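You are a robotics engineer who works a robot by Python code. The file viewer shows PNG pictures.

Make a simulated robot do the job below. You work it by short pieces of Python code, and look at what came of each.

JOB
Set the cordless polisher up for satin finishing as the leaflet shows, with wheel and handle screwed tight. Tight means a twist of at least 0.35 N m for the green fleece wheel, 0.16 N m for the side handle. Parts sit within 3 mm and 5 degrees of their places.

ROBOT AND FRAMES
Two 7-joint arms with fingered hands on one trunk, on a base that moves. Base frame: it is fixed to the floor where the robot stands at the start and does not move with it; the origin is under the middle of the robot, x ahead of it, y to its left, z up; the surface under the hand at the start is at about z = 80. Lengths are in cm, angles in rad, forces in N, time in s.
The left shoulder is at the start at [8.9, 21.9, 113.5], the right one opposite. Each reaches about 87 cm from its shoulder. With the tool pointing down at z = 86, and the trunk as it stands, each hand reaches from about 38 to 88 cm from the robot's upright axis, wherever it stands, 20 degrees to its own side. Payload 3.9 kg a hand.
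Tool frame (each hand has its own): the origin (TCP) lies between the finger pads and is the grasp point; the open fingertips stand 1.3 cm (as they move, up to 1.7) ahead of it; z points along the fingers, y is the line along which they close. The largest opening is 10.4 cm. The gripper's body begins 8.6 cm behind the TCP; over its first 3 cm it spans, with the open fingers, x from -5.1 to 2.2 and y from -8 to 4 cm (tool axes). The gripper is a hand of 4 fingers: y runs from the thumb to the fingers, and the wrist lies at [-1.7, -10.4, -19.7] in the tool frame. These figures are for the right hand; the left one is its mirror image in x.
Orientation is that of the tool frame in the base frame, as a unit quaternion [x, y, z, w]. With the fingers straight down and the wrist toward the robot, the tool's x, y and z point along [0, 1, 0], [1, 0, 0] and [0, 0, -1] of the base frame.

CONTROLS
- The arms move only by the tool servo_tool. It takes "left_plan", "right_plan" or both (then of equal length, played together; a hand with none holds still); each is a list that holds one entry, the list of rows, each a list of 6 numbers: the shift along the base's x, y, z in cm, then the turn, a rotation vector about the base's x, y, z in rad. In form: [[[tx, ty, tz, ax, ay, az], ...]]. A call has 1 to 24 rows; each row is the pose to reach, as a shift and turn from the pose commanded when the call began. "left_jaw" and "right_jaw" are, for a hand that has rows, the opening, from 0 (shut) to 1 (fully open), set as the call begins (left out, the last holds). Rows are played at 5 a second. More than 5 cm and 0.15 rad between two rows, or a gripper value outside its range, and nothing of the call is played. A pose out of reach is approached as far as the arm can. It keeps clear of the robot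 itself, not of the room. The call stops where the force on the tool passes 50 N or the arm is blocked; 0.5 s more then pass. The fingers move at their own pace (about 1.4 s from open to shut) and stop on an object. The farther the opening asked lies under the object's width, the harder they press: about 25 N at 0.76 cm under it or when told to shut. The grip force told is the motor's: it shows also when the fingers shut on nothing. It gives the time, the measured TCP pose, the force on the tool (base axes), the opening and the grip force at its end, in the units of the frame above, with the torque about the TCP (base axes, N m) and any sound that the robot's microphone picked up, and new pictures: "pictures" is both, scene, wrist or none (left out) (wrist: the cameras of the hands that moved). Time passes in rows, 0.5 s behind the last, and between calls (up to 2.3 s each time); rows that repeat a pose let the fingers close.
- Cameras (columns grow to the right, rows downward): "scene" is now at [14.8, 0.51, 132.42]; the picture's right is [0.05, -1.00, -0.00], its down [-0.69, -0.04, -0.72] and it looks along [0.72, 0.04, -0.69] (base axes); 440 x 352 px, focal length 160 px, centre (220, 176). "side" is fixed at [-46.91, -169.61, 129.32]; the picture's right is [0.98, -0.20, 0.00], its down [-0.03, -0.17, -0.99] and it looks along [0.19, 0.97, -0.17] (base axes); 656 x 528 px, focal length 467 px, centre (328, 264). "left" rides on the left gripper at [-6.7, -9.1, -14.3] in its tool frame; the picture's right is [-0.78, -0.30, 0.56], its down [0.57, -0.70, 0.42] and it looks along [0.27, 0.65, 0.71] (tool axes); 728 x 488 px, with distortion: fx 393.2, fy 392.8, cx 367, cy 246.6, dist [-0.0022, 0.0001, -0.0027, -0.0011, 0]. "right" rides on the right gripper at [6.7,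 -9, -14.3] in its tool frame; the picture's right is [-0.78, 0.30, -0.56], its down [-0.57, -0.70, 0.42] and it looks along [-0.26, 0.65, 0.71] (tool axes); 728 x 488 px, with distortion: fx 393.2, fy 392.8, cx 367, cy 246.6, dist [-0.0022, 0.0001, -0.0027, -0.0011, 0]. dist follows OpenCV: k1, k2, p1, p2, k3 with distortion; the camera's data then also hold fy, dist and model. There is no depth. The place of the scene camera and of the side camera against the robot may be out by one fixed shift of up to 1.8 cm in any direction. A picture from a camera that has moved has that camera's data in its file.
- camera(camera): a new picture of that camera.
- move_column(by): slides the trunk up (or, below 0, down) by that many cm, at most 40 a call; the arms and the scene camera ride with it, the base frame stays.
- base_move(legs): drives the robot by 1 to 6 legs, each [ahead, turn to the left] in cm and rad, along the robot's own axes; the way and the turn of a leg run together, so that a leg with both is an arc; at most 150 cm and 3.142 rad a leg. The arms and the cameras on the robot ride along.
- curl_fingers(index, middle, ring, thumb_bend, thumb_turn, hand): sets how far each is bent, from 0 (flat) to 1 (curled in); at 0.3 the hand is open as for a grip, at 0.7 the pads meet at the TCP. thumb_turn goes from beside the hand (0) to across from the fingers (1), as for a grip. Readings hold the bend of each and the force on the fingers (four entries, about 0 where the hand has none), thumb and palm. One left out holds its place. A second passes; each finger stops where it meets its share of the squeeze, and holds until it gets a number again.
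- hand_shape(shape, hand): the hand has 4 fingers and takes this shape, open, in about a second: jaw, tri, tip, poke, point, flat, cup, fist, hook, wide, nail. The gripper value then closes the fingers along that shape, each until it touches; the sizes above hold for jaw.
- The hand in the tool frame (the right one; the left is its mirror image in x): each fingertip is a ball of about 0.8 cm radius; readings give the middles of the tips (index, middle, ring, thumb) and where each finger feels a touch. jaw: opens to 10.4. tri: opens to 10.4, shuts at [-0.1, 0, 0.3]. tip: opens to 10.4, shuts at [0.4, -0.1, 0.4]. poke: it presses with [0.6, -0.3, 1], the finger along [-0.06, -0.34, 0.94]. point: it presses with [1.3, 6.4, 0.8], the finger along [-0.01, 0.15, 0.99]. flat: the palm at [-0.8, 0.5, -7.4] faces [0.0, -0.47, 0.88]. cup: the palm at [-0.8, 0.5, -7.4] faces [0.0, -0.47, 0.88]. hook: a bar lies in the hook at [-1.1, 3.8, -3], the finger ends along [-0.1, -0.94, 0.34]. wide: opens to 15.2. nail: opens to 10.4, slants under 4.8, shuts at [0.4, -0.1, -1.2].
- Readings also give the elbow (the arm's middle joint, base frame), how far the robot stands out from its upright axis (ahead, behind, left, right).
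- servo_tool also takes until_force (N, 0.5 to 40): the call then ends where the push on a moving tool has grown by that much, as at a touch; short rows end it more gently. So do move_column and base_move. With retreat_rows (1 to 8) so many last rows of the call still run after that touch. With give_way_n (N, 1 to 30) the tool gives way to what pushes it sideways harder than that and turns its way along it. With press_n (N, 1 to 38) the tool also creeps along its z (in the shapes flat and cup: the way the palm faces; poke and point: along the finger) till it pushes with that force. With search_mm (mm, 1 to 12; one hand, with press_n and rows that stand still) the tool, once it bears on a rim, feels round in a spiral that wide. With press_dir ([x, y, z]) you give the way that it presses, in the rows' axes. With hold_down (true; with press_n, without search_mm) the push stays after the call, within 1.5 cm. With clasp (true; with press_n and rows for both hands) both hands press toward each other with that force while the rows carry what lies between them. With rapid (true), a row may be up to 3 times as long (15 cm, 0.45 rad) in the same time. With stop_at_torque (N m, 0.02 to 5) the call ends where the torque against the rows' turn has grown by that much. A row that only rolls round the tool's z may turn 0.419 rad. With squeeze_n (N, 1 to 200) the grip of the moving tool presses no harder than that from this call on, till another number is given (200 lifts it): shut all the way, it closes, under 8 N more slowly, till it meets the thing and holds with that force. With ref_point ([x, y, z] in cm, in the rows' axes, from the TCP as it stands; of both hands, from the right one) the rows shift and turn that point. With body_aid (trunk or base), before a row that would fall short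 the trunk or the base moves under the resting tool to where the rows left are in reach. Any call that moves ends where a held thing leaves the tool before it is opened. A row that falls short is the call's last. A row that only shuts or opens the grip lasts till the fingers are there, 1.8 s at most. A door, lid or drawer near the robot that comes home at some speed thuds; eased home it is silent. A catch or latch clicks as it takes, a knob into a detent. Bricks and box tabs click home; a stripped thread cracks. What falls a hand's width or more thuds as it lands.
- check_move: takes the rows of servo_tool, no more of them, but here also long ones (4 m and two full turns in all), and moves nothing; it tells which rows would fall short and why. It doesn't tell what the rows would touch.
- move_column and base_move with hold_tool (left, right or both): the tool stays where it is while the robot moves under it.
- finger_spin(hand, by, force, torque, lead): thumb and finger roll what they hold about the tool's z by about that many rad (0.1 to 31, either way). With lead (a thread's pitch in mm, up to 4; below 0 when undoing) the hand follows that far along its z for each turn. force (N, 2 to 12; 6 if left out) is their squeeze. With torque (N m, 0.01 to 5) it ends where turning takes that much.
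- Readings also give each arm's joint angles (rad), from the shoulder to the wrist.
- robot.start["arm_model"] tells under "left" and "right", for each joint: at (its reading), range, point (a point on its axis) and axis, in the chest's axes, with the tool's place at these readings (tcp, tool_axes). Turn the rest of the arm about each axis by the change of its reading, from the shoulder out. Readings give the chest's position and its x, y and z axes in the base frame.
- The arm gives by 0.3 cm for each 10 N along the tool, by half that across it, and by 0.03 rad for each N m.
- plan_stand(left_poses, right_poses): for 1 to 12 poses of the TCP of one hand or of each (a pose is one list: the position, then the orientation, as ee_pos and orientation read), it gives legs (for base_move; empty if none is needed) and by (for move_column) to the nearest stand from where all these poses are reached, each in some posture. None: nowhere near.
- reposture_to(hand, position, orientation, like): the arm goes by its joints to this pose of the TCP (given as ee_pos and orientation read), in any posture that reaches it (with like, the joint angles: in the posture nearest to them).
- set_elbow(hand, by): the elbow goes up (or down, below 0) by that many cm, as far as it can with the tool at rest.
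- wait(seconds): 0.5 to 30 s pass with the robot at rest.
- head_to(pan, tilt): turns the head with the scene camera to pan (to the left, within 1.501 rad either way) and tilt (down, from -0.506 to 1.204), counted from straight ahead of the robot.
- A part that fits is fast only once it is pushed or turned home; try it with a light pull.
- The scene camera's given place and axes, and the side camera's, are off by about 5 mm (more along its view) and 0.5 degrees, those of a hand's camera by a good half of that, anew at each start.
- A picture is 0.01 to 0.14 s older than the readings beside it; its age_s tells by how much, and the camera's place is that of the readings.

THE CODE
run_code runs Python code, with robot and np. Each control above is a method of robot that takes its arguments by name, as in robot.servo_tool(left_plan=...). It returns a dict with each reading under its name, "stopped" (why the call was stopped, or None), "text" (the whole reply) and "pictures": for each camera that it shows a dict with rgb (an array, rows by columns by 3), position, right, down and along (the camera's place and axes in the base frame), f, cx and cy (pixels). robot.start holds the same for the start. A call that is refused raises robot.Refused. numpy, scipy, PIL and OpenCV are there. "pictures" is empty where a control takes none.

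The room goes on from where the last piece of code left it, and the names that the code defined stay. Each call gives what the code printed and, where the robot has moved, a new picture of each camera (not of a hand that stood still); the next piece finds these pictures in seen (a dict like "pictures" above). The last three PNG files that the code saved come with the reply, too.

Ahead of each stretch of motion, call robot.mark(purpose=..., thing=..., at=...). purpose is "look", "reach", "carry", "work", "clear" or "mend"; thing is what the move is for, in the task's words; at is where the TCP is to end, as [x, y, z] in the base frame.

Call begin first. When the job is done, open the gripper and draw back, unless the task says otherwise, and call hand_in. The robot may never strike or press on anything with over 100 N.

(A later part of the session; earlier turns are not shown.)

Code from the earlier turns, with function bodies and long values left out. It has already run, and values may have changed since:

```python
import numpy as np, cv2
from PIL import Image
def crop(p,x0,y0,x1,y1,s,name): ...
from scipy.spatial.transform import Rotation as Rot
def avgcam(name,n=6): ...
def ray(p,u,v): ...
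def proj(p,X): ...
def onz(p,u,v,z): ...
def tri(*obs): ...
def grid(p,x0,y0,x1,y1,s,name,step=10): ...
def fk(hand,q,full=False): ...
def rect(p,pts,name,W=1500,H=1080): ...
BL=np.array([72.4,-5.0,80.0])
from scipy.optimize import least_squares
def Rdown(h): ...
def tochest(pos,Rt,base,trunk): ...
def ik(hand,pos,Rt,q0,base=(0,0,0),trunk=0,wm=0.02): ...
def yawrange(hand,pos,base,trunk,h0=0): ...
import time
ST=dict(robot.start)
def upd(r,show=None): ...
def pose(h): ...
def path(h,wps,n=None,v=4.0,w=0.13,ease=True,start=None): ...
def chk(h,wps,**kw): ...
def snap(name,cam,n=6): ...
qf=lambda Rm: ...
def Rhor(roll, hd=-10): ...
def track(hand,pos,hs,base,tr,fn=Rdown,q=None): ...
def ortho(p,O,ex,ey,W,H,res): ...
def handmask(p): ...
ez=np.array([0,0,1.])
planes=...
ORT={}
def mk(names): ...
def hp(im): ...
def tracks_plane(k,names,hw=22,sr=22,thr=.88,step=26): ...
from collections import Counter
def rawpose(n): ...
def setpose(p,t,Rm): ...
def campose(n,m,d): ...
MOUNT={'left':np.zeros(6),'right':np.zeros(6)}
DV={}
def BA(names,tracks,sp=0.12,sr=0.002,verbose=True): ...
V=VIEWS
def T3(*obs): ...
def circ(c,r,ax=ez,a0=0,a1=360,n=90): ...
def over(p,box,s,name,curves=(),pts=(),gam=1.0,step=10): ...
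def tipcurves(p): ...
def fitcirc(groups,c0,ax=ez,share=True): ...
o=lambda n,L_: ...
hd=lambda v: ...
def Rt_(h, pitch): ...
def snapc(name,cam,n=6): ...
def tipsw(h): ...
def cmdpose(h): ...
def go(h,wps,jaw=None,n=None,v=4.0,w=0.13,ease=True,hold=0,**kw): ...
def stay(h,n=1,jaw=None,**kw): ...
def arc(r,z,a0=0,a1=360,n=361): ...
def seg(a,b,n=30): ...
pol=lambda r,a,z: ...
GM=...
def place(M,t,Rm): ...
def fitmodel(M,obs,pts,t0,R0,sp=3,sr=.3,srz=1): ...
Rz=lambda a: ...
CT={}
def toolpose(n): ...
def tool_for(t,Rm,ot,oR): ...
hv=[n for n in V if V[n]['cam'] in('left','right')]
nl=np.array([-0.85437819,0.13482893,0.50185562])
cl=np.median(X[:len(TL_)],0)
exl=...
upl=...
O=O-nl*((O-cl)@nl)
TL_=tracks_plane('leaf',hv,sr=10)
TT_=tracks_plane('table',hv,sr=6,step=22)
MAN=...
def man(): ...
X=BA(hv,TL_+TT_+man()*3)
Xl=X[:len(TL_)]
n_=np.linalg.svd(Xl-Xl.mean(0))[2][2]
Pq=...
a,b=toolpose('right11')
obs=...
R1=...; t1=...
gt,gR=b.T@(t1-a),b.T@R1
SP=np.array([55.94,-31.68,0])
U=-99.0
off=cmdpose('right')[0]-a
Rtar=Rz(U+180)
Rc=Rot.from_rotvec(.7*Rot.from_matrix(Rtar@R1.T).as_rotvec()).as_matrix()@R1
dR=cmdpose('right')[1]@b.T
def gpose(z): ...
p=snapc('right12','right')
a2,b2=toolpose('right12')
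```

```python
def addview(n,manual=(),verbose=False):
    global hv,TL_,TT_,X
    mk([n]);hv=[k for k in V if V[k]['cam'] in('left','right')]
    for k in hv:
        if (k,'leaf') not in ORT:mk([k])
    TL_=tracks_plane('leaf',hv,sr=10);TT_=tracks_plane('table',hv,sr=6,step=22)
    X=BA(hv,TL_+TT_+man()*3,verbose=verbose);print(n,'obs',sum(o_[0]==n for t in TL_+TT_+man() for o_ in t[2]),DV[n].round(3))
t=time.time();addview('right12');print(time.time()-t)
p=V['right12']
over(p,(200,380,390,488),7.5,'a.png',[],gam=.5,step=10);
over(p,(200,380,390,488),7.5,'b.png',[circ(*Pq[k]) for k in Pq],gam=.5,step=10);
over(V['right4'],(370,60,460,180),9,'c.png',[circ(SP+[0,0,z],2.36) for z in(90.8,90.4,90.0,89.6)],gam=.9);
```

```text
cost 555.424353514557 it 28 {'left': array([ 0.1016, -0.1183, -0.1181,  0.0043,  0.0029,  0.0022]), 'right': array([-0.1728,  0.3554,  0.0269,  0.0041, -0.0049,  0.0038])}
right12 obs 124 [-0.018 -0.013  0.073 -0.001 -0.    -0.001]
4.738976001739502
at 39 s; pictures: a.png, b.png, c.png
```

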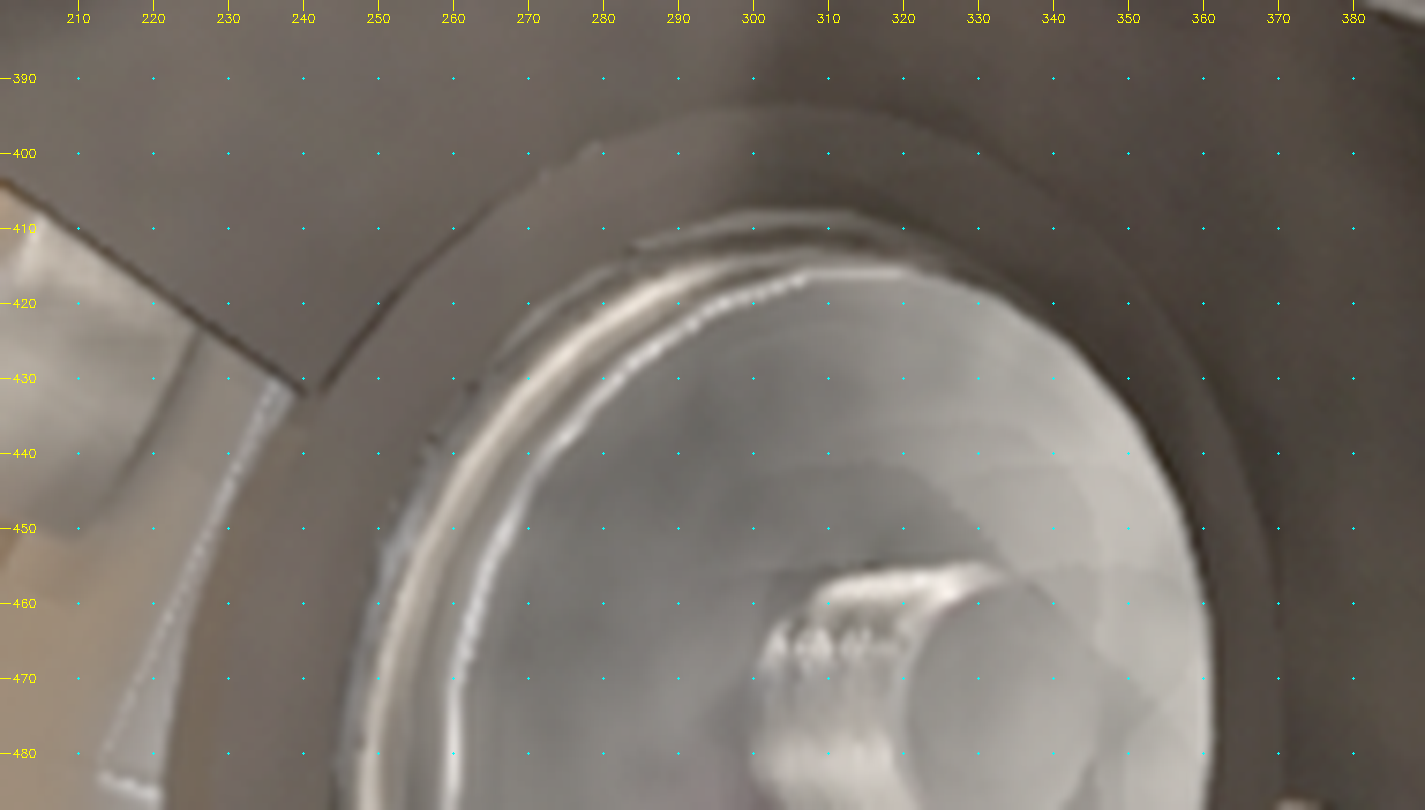

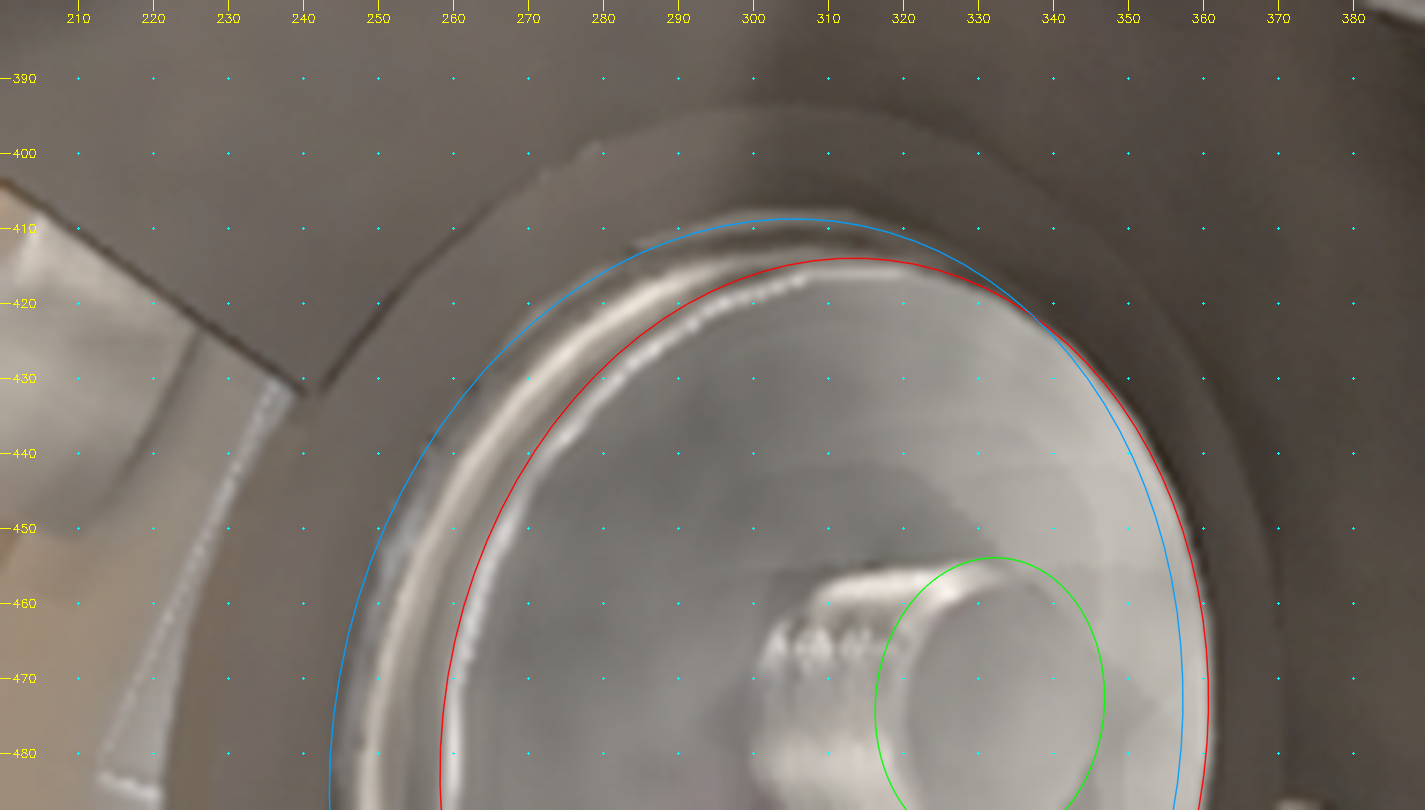

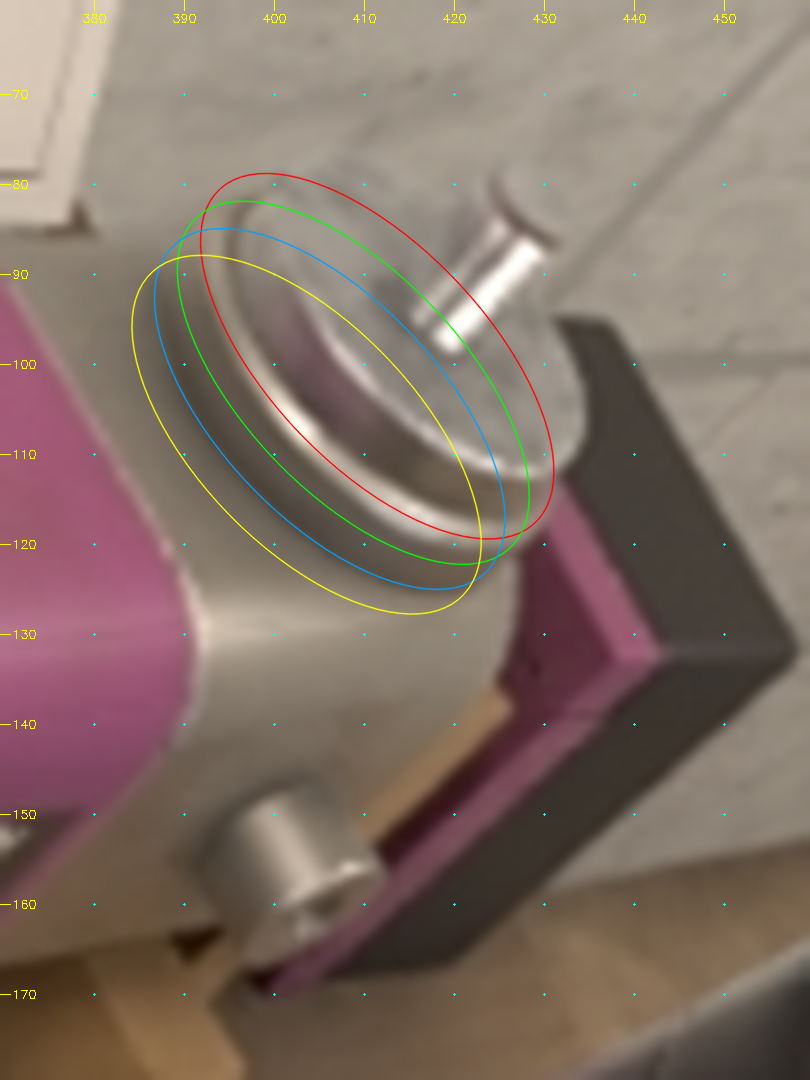

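```python
Pq=fitcirc([('flange',2.1,92.5,o('right0',[(226.6,372),(247,394.7),(247,350.7),(267.8,372),(233,388.5),(262,388),(233,357),(262,357)])+o('right4',[(435,105),(428,112.5),(420,111),(410,104),(402,92),(401,82),(407,78)])+o('right11',[(307,465),(303,446),(290,429),(305,484)])+o('right12',[(259,478),(265,450),(280,430),(313,415),(340,424),(355,445),(361.3,472)])),
 ('pin',.55,94.3,o('right0',[(253,363.6),(253,375.7),(247.3,370),(259,370)])+o('right4',[(424,79.5),(426,84.5),(431,87.5)])+o('right11',[(291.3,467),(279,452.7),(277,483.5),(266,469)])+o('right12',[(332,455),(317.5,476),(347,474)])),
 ('collar',2.3,91.7,o('right0',[(221,374),(243,399.3),(228,392),(225,361)])+o('right4',[(392.5,89),(400,106),(412,117),(422,120)])+o('right11',[(211,475),(215,452),(226,435),(272,418)])+o('right12',[(247,480),(255,448),(270,427),(290,414)]))],(56,-31.5,0))
a,b=toolpose('right12');print(a,cmdpose('right')[0])
obs=[('right12','rim',[(210,338),(240,316.5),(270,304),(300,299),(340,302.5),(460,435),(469,480)]),
 ('right12','in',[(244.5,482),(250,453),(265,427),(284,412),(305,407.3),(322,411)]),('right12','out',[(243,431),(255,416),(278,399),(305,393.3),(330,399.5),(355,421),(368,452),(370.5,475)]),
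 ('right12','outb',[(221,480),(226,455)]),
 ('right12','endP',[(238,431),(210,410.5),(190,396)]),('right12','endM',[(372,486)])]
t1,R1=fitmodel(GM,obs,[('right12',pol(6.12,80,2.7),186.5,363.3),('right12',pol(6.12,80,.3),173.3,380)],a+b@gt,b@gR,sp=.3,sr=.05)
over(p,(160,280,480,488),4.5,'b.png',place(GM,t1,R1),gam=.6,step=10);
```

```text
flange [ 55.95 -31.72  91.49] 2.04
pin [ 55.95 -31.72  93.05] 0.59
collar [ 55.95 -31.72  90.67] 2.29
rms 1.32
[ 56.93279879 -25.33369278  92.56349056] [ 56.97800556 -25.27987617  92.48995967]
t [ 55.98 -31.65  90.79] heading 81.6 z [0.005 0.064 0.998] rms 1.02 sd [0.024 0.02  0.064 0.011 0.01  0.004]
at 39 s; pictures: scene, side, b.png
```

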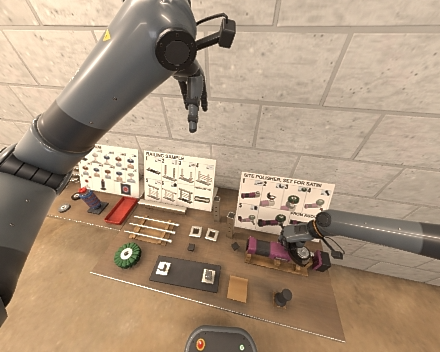

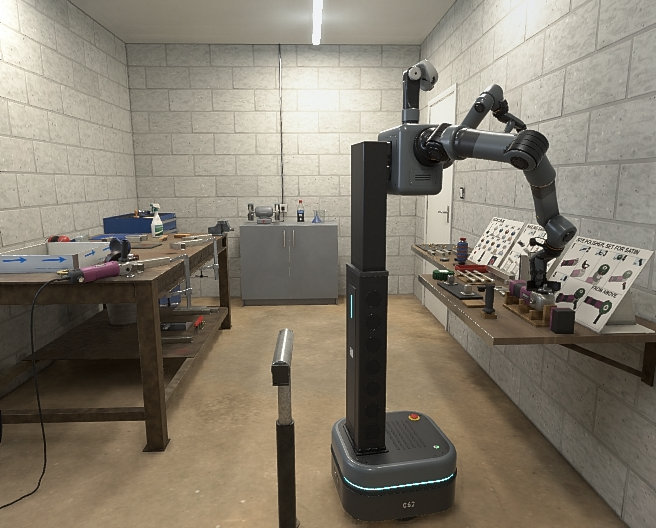

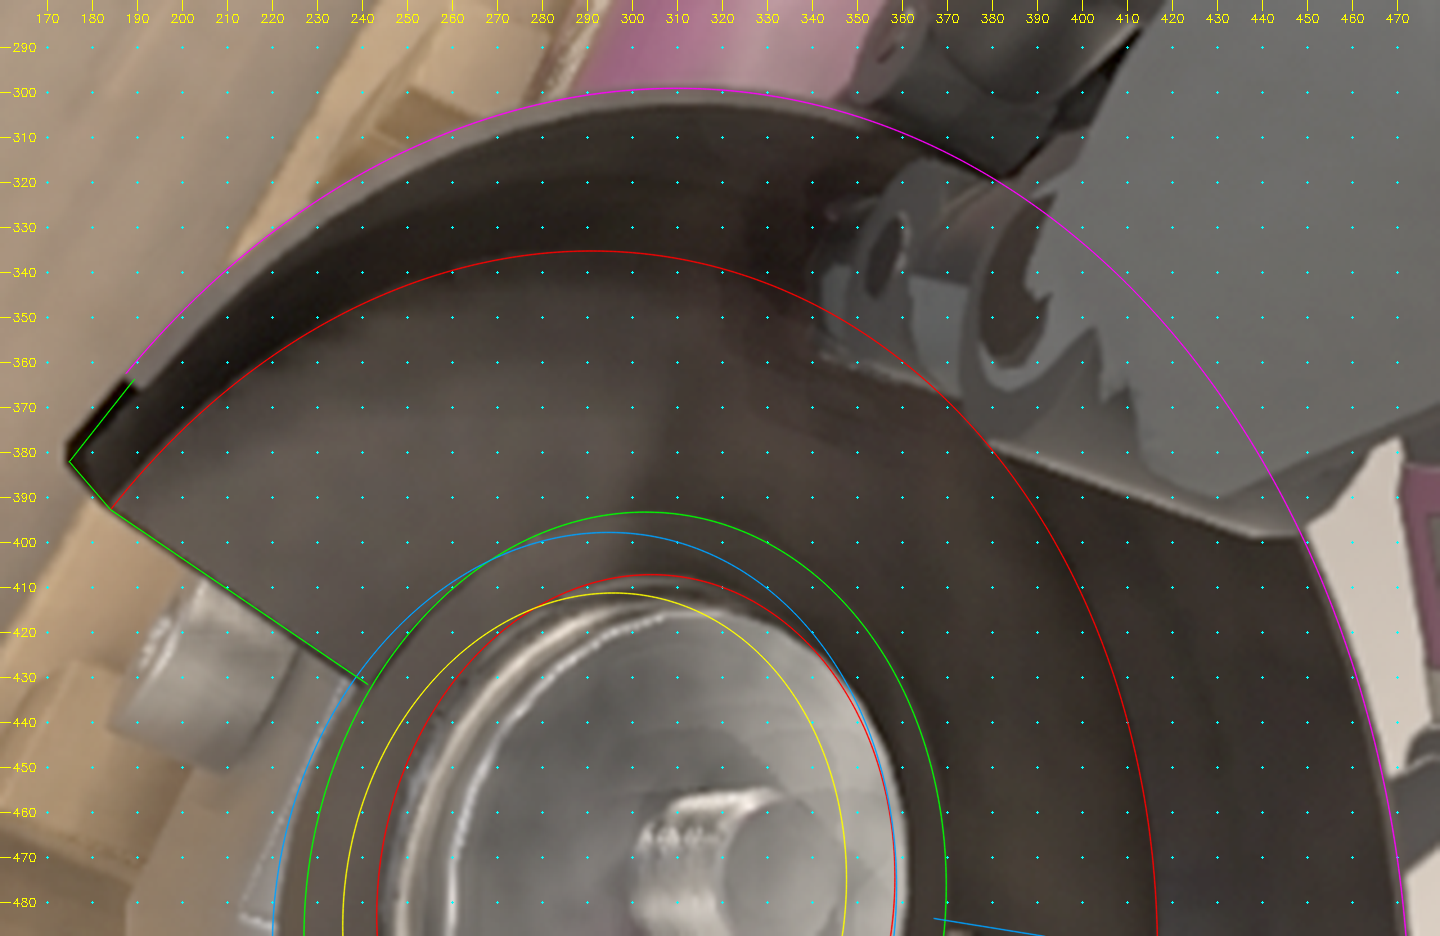

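```python
robot.mark(purpose='work',thing='guard',at=[55.95,-31.7,91.9])
p0,R0=cmdpose('right')
r=go('right',[(p0+[0,0,.25],R0)],n=1,hold=5,jaw=0.29)
p=snapc('right13','right');a,b=toolpose('right13')
over(p,(160,280,480,488),4.5,'b.png',place(GM,t1,R1),gam=.6,step=10);
```

```text
right pos [ 56.93 -25.29  92.81] y [ 0.212  0.977 -0.022] z [-0.038 -0.014 -0.999] F [0.3, -1.0, -0.3] T [0.04, 0.0, 0.04] open 4.23 grip 0.0 ff [0.0, 0.0, 0.0, 0.1, 0.0, 0.0]
   tips [[0.92, 3.03, 0.36], [-1.17, 2.88, 0.42], [-3.2, 3.0, -0.05], [0.0, -3.23, 0.33]] q [0.843, 1.339, -1.491, 1.848, 2.012, -0.52, -1.133] elbow [34.45, -48.04, 137.06]
   stopped: None | t 40.8 base [12.45, 0.26, -0.004] chest [13.25, -0.03, 140.04]
    ["right joints allow a turn about the tool's z of: [0.175, -2.967]"]
at 41 s; pictures: scene, right, side, b.png
```

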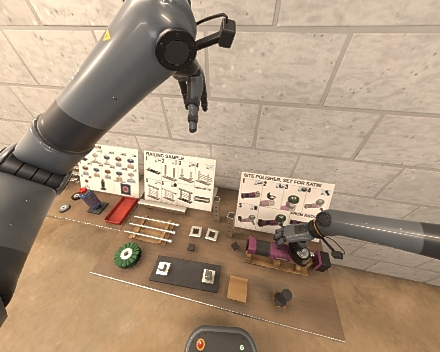

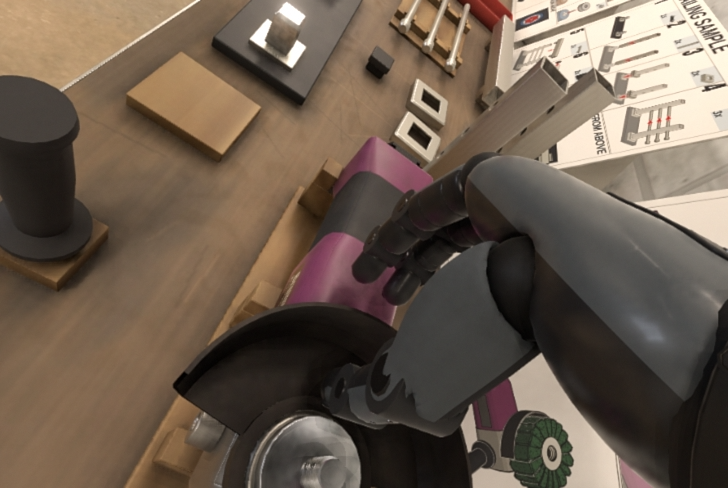

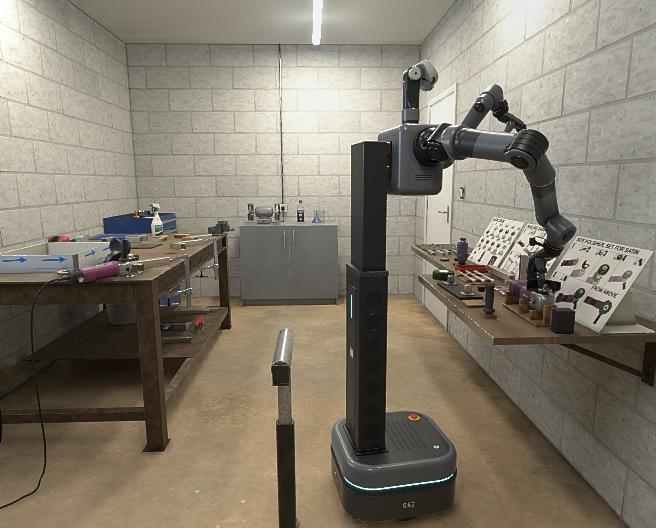

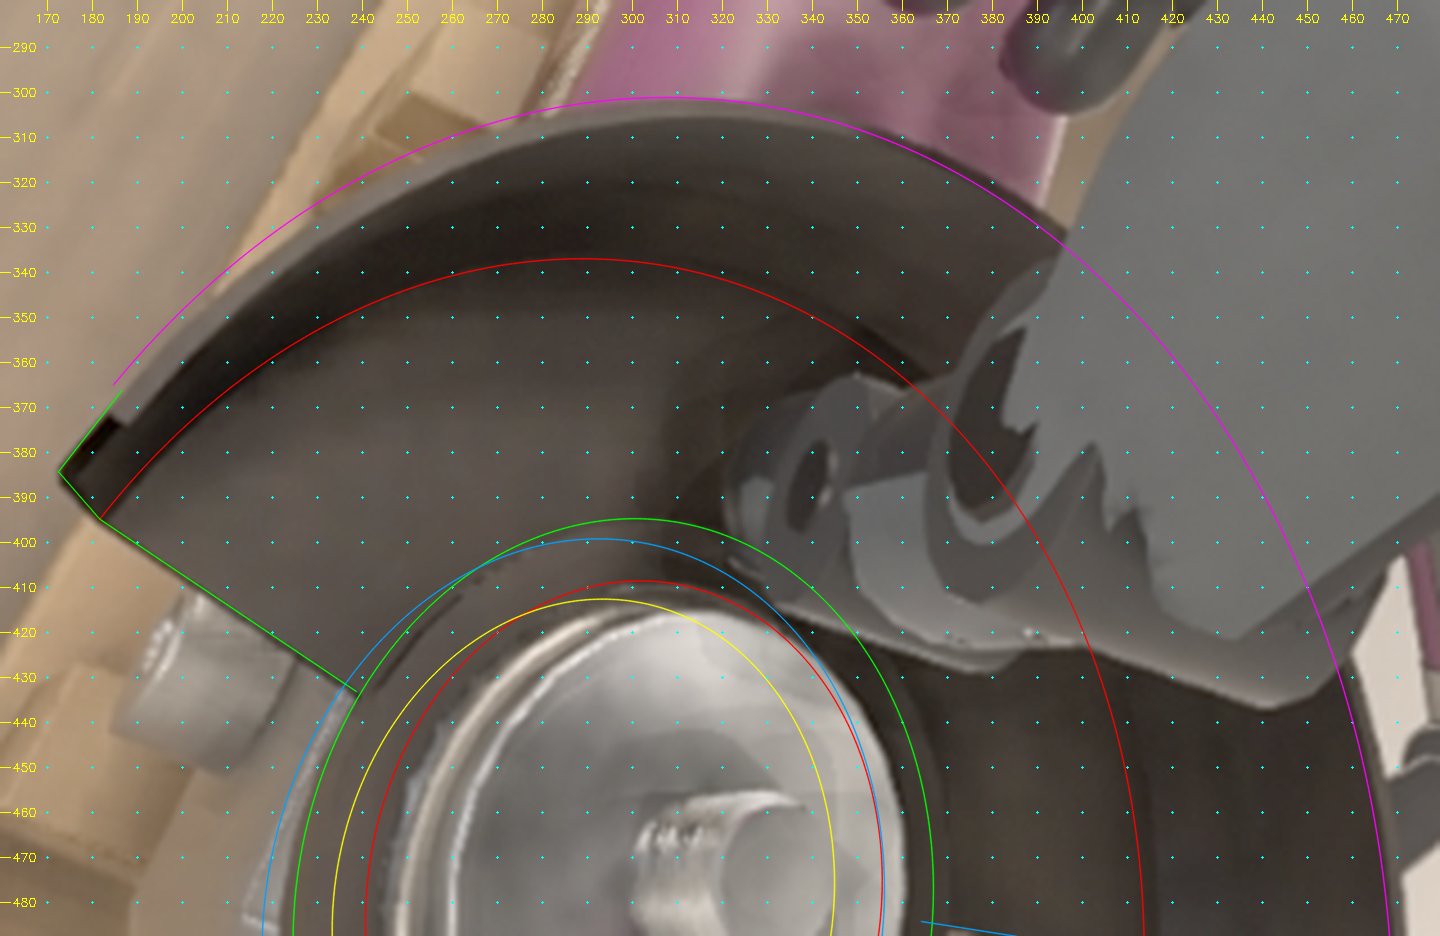

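```python
def relpose(n,ref,pts):
    """refine the camera pose of view n from known 3D points [(X,u,v)] with the read pose as prior"""
    p=V[n];h=p['cam']
    def f(d):
        q=dict(p);setpose(q,*campose(n,MOUNT[h],d))
        e=(proj(q,np.array([x[0] for x in pts]))-np.array([x[1:] for x in pts])).ravel()/.4
        return np.r_[e*np.sqrt(np.log1p(e*e+1e-9)/(e*e+1e-9)),d[:3]/.12,d[3:]/.002]
    s=least_squares(f,np.zeros(6),x_scale=[.1]*3+[.002]*3);DV[n]=s.x;setpose(p,*campose(n,MOUNT[h],s.x));print('d',s.x.round(3))
addview('right13');p=V['right13'];a,b=toolpose('right13')
obs=[('right13','rim',[(210,343.5),(240,320.5),(270,307.5),(300,301.5),(340,304.5),(380,320),(462,440),(469,480)]),
 ('right13','in',[(245,482),(251,453),(266,427),(284,413),(305,408.5)]),('right13','out',[(243,433),(255,418),(278,401),(368,460),(370,478)]),
 ('right13','outb',[(221.5,480),(226.5,455)]),
 ('right13','endP',[(238,434),(210,414.5),(190,401)])]
t2,R2=fitmodel(GM,obs,[('right13',pol(6.12,80,2.7),183.5,371.5),('right13',pol(6.12,80,.3),171.7,385.5)],t1,R1,sp=.3,sr=.05)
over(p,(160,280,480,488),4.5,'b.png',place(GM,t2,R2),gam=.6,step=10);
SP=np.array([55.95,-31.71,0])
p0,R0=cmdpose('right');th=p0+R0@np.array(ST['right_fingertips'][3]);print('thumb',th,np.linalg.norm((th-SP)[:2]))
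d=(th-SP)*[1,1,0];d=d/np.linalg.norm(d)*2.85-d
r=go('right',[(p0+d+[0,0,-.4],R0),(p0+d+[0,0,-2.0],R0)],n=8,ease=False,until_force=15)
print(tipsw('right'),r.get('right_touch'))
p=snapc('right14','right')
```

```text
cost 769.5067059124331 it 45 {'left': array([ 0.1017, -0.0832, -0.0959,  0.0054,  0.0032,  0.0029]), 'right': array([-0.2162,  0.399 ,  0.0109,  0.004 , -0.0046,  0.0045])}
right13 obs 143 [-0.08   0.048 -0.002 -0.002 -0.002  0.003]
t [ 56.   -31.62  90.78] heading 83.1 z [0.002 0.038 0.999] rms 0.74 sd [0.026 0.027 0.065 0.011 0.01  0.005]
thumb [ 56.29262779 -28.40990469  92.49037912] 3.3178340615699042
right pos [ 57.16 -25.79  92.51] y [ 0.212  0.977 -0.026] z [-0.036 -0.018 -0.999] F [0.4, 0.4, 3.5] T [-0.09, 0.06, 0.03] open 4.4 grip 0.0 ff [0.0, 0.0, 0.0, 0.0, 3.4, 0.1]
   tips [[0.92, 3.03, 0.36], [-1.06, 3.06, 0.36], [-3.2, 3.0, -0.05], [0.01, -3.06, 0.24]] q [0.831, 1.337, -1.48, 1.834, 2.012, -0.527, -1.141] elbow [34.92, -47.89, 136.98]
   stopped: stopped in row 6 (right hand): the force on the tool changed by as much as was asked; the commanded pose now lies on the row's line, as far along as the tool got | t 42.5 base [12.45, 0.26, -0.004] chest [13.19, -0.01, 140.0]
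    ["right joints allow a turn about the tool's z of: [0.175, -2.967]", 'heard: snap', "stopped in row 6 (right hand): the force on the tool changed by as much as was asked; the commanded pose now lies on the row's line, as far along as the tool got"]
[[ 56.89 -22.64  92.1 ]
 [ 58.83 -23.03  92.04]
 [ 60.92 -23.54  92.38]
 [ 56.49 -28.78  92.35]] [None, None, None, [0.28, -3.47, 1.15]]
at 42 s; pictures: scene, right, side, b.png
```

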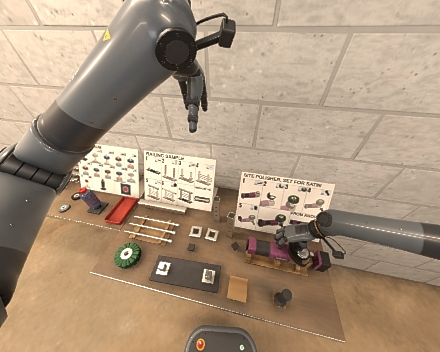

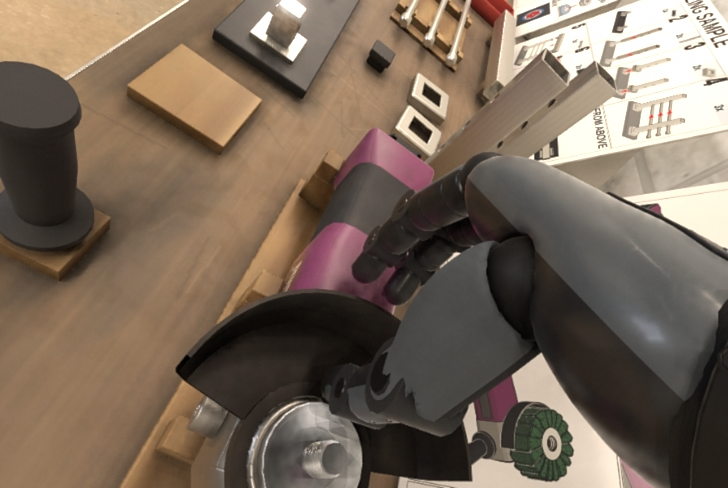

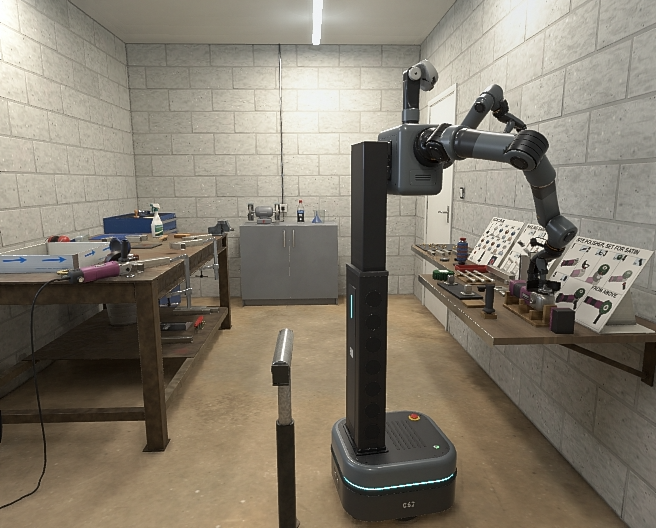

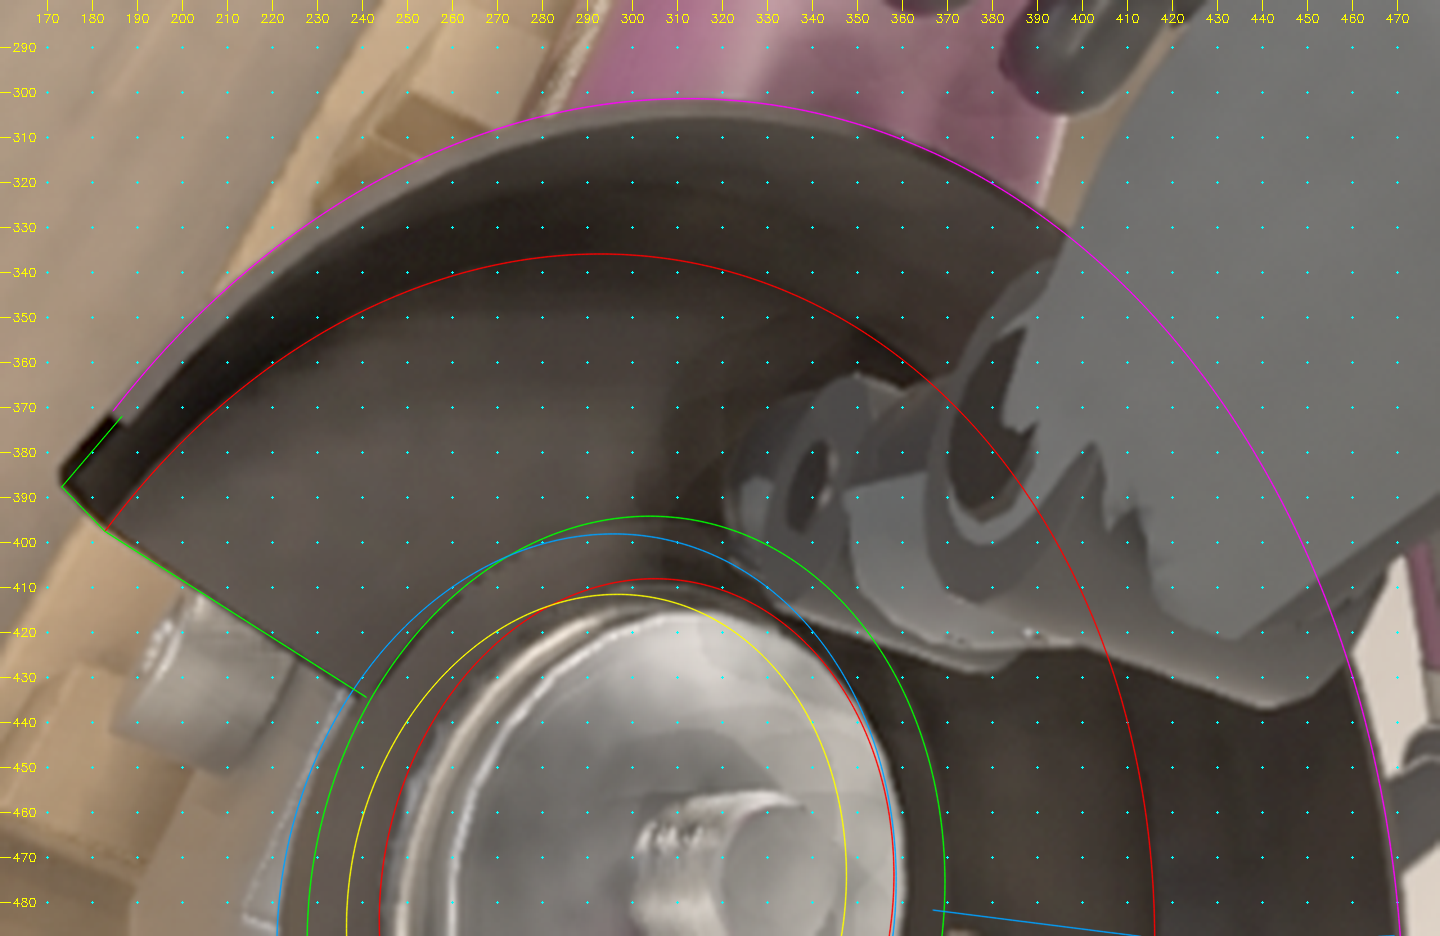

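```python
addview('right14');p=V['right14']
over(p,(160,280,480,488),4.5,'a.png',place(GM,t2,R2)+[circ(*Pq[k]) for k in Pq],gam=.6,step=10);
over(p,(160,280,480,488),4.5,'b.png',[],gam=.5,step=10);
def tipc_raw(n,mount):
    p=dict(V[n]);t,Rm=CT[p['cam']];setpose(p,t+Rm@mount[:3],Rm@Rot.from_rotvec(mount[3:]).as_matrix())
    return p,[circ(c,.8,c-p['position']) for c in V[n]['tips']]
ims=[]
for n,box in[('right4',(355,195,445,275)),('right14',(340,235,430,315)),('right8',(355,195,445,275))]:
    q,cs=tipc_raw(n,np.zeros(6));i1=over(q,box,6,'c.png',cs,gam=.5)
    q,cs=tipc_raw(n,MOUNT['right']);i2=over(q,box,6,'c.png',cs,gam=.5);ims.append(np.vstack([i1,i2]))
Image.fromarray(np.hstack(ims)).save('c.png')
```

```text
cost 1041.7429519063335 it 35 {'left': array([ 0.0702, -0.0209, -0.0584,  0.0069,  0.0036,  0.0027]), 'right': array([-0.2978,  0.3864, -0.0535,  0.0039, -0.0026,  0.0043])}
right14 obs 154 [-0.029  0.019  0.117 -0.    -0.001  0.001]
at 42 s; pictures: a.png, b.png, c.png
```

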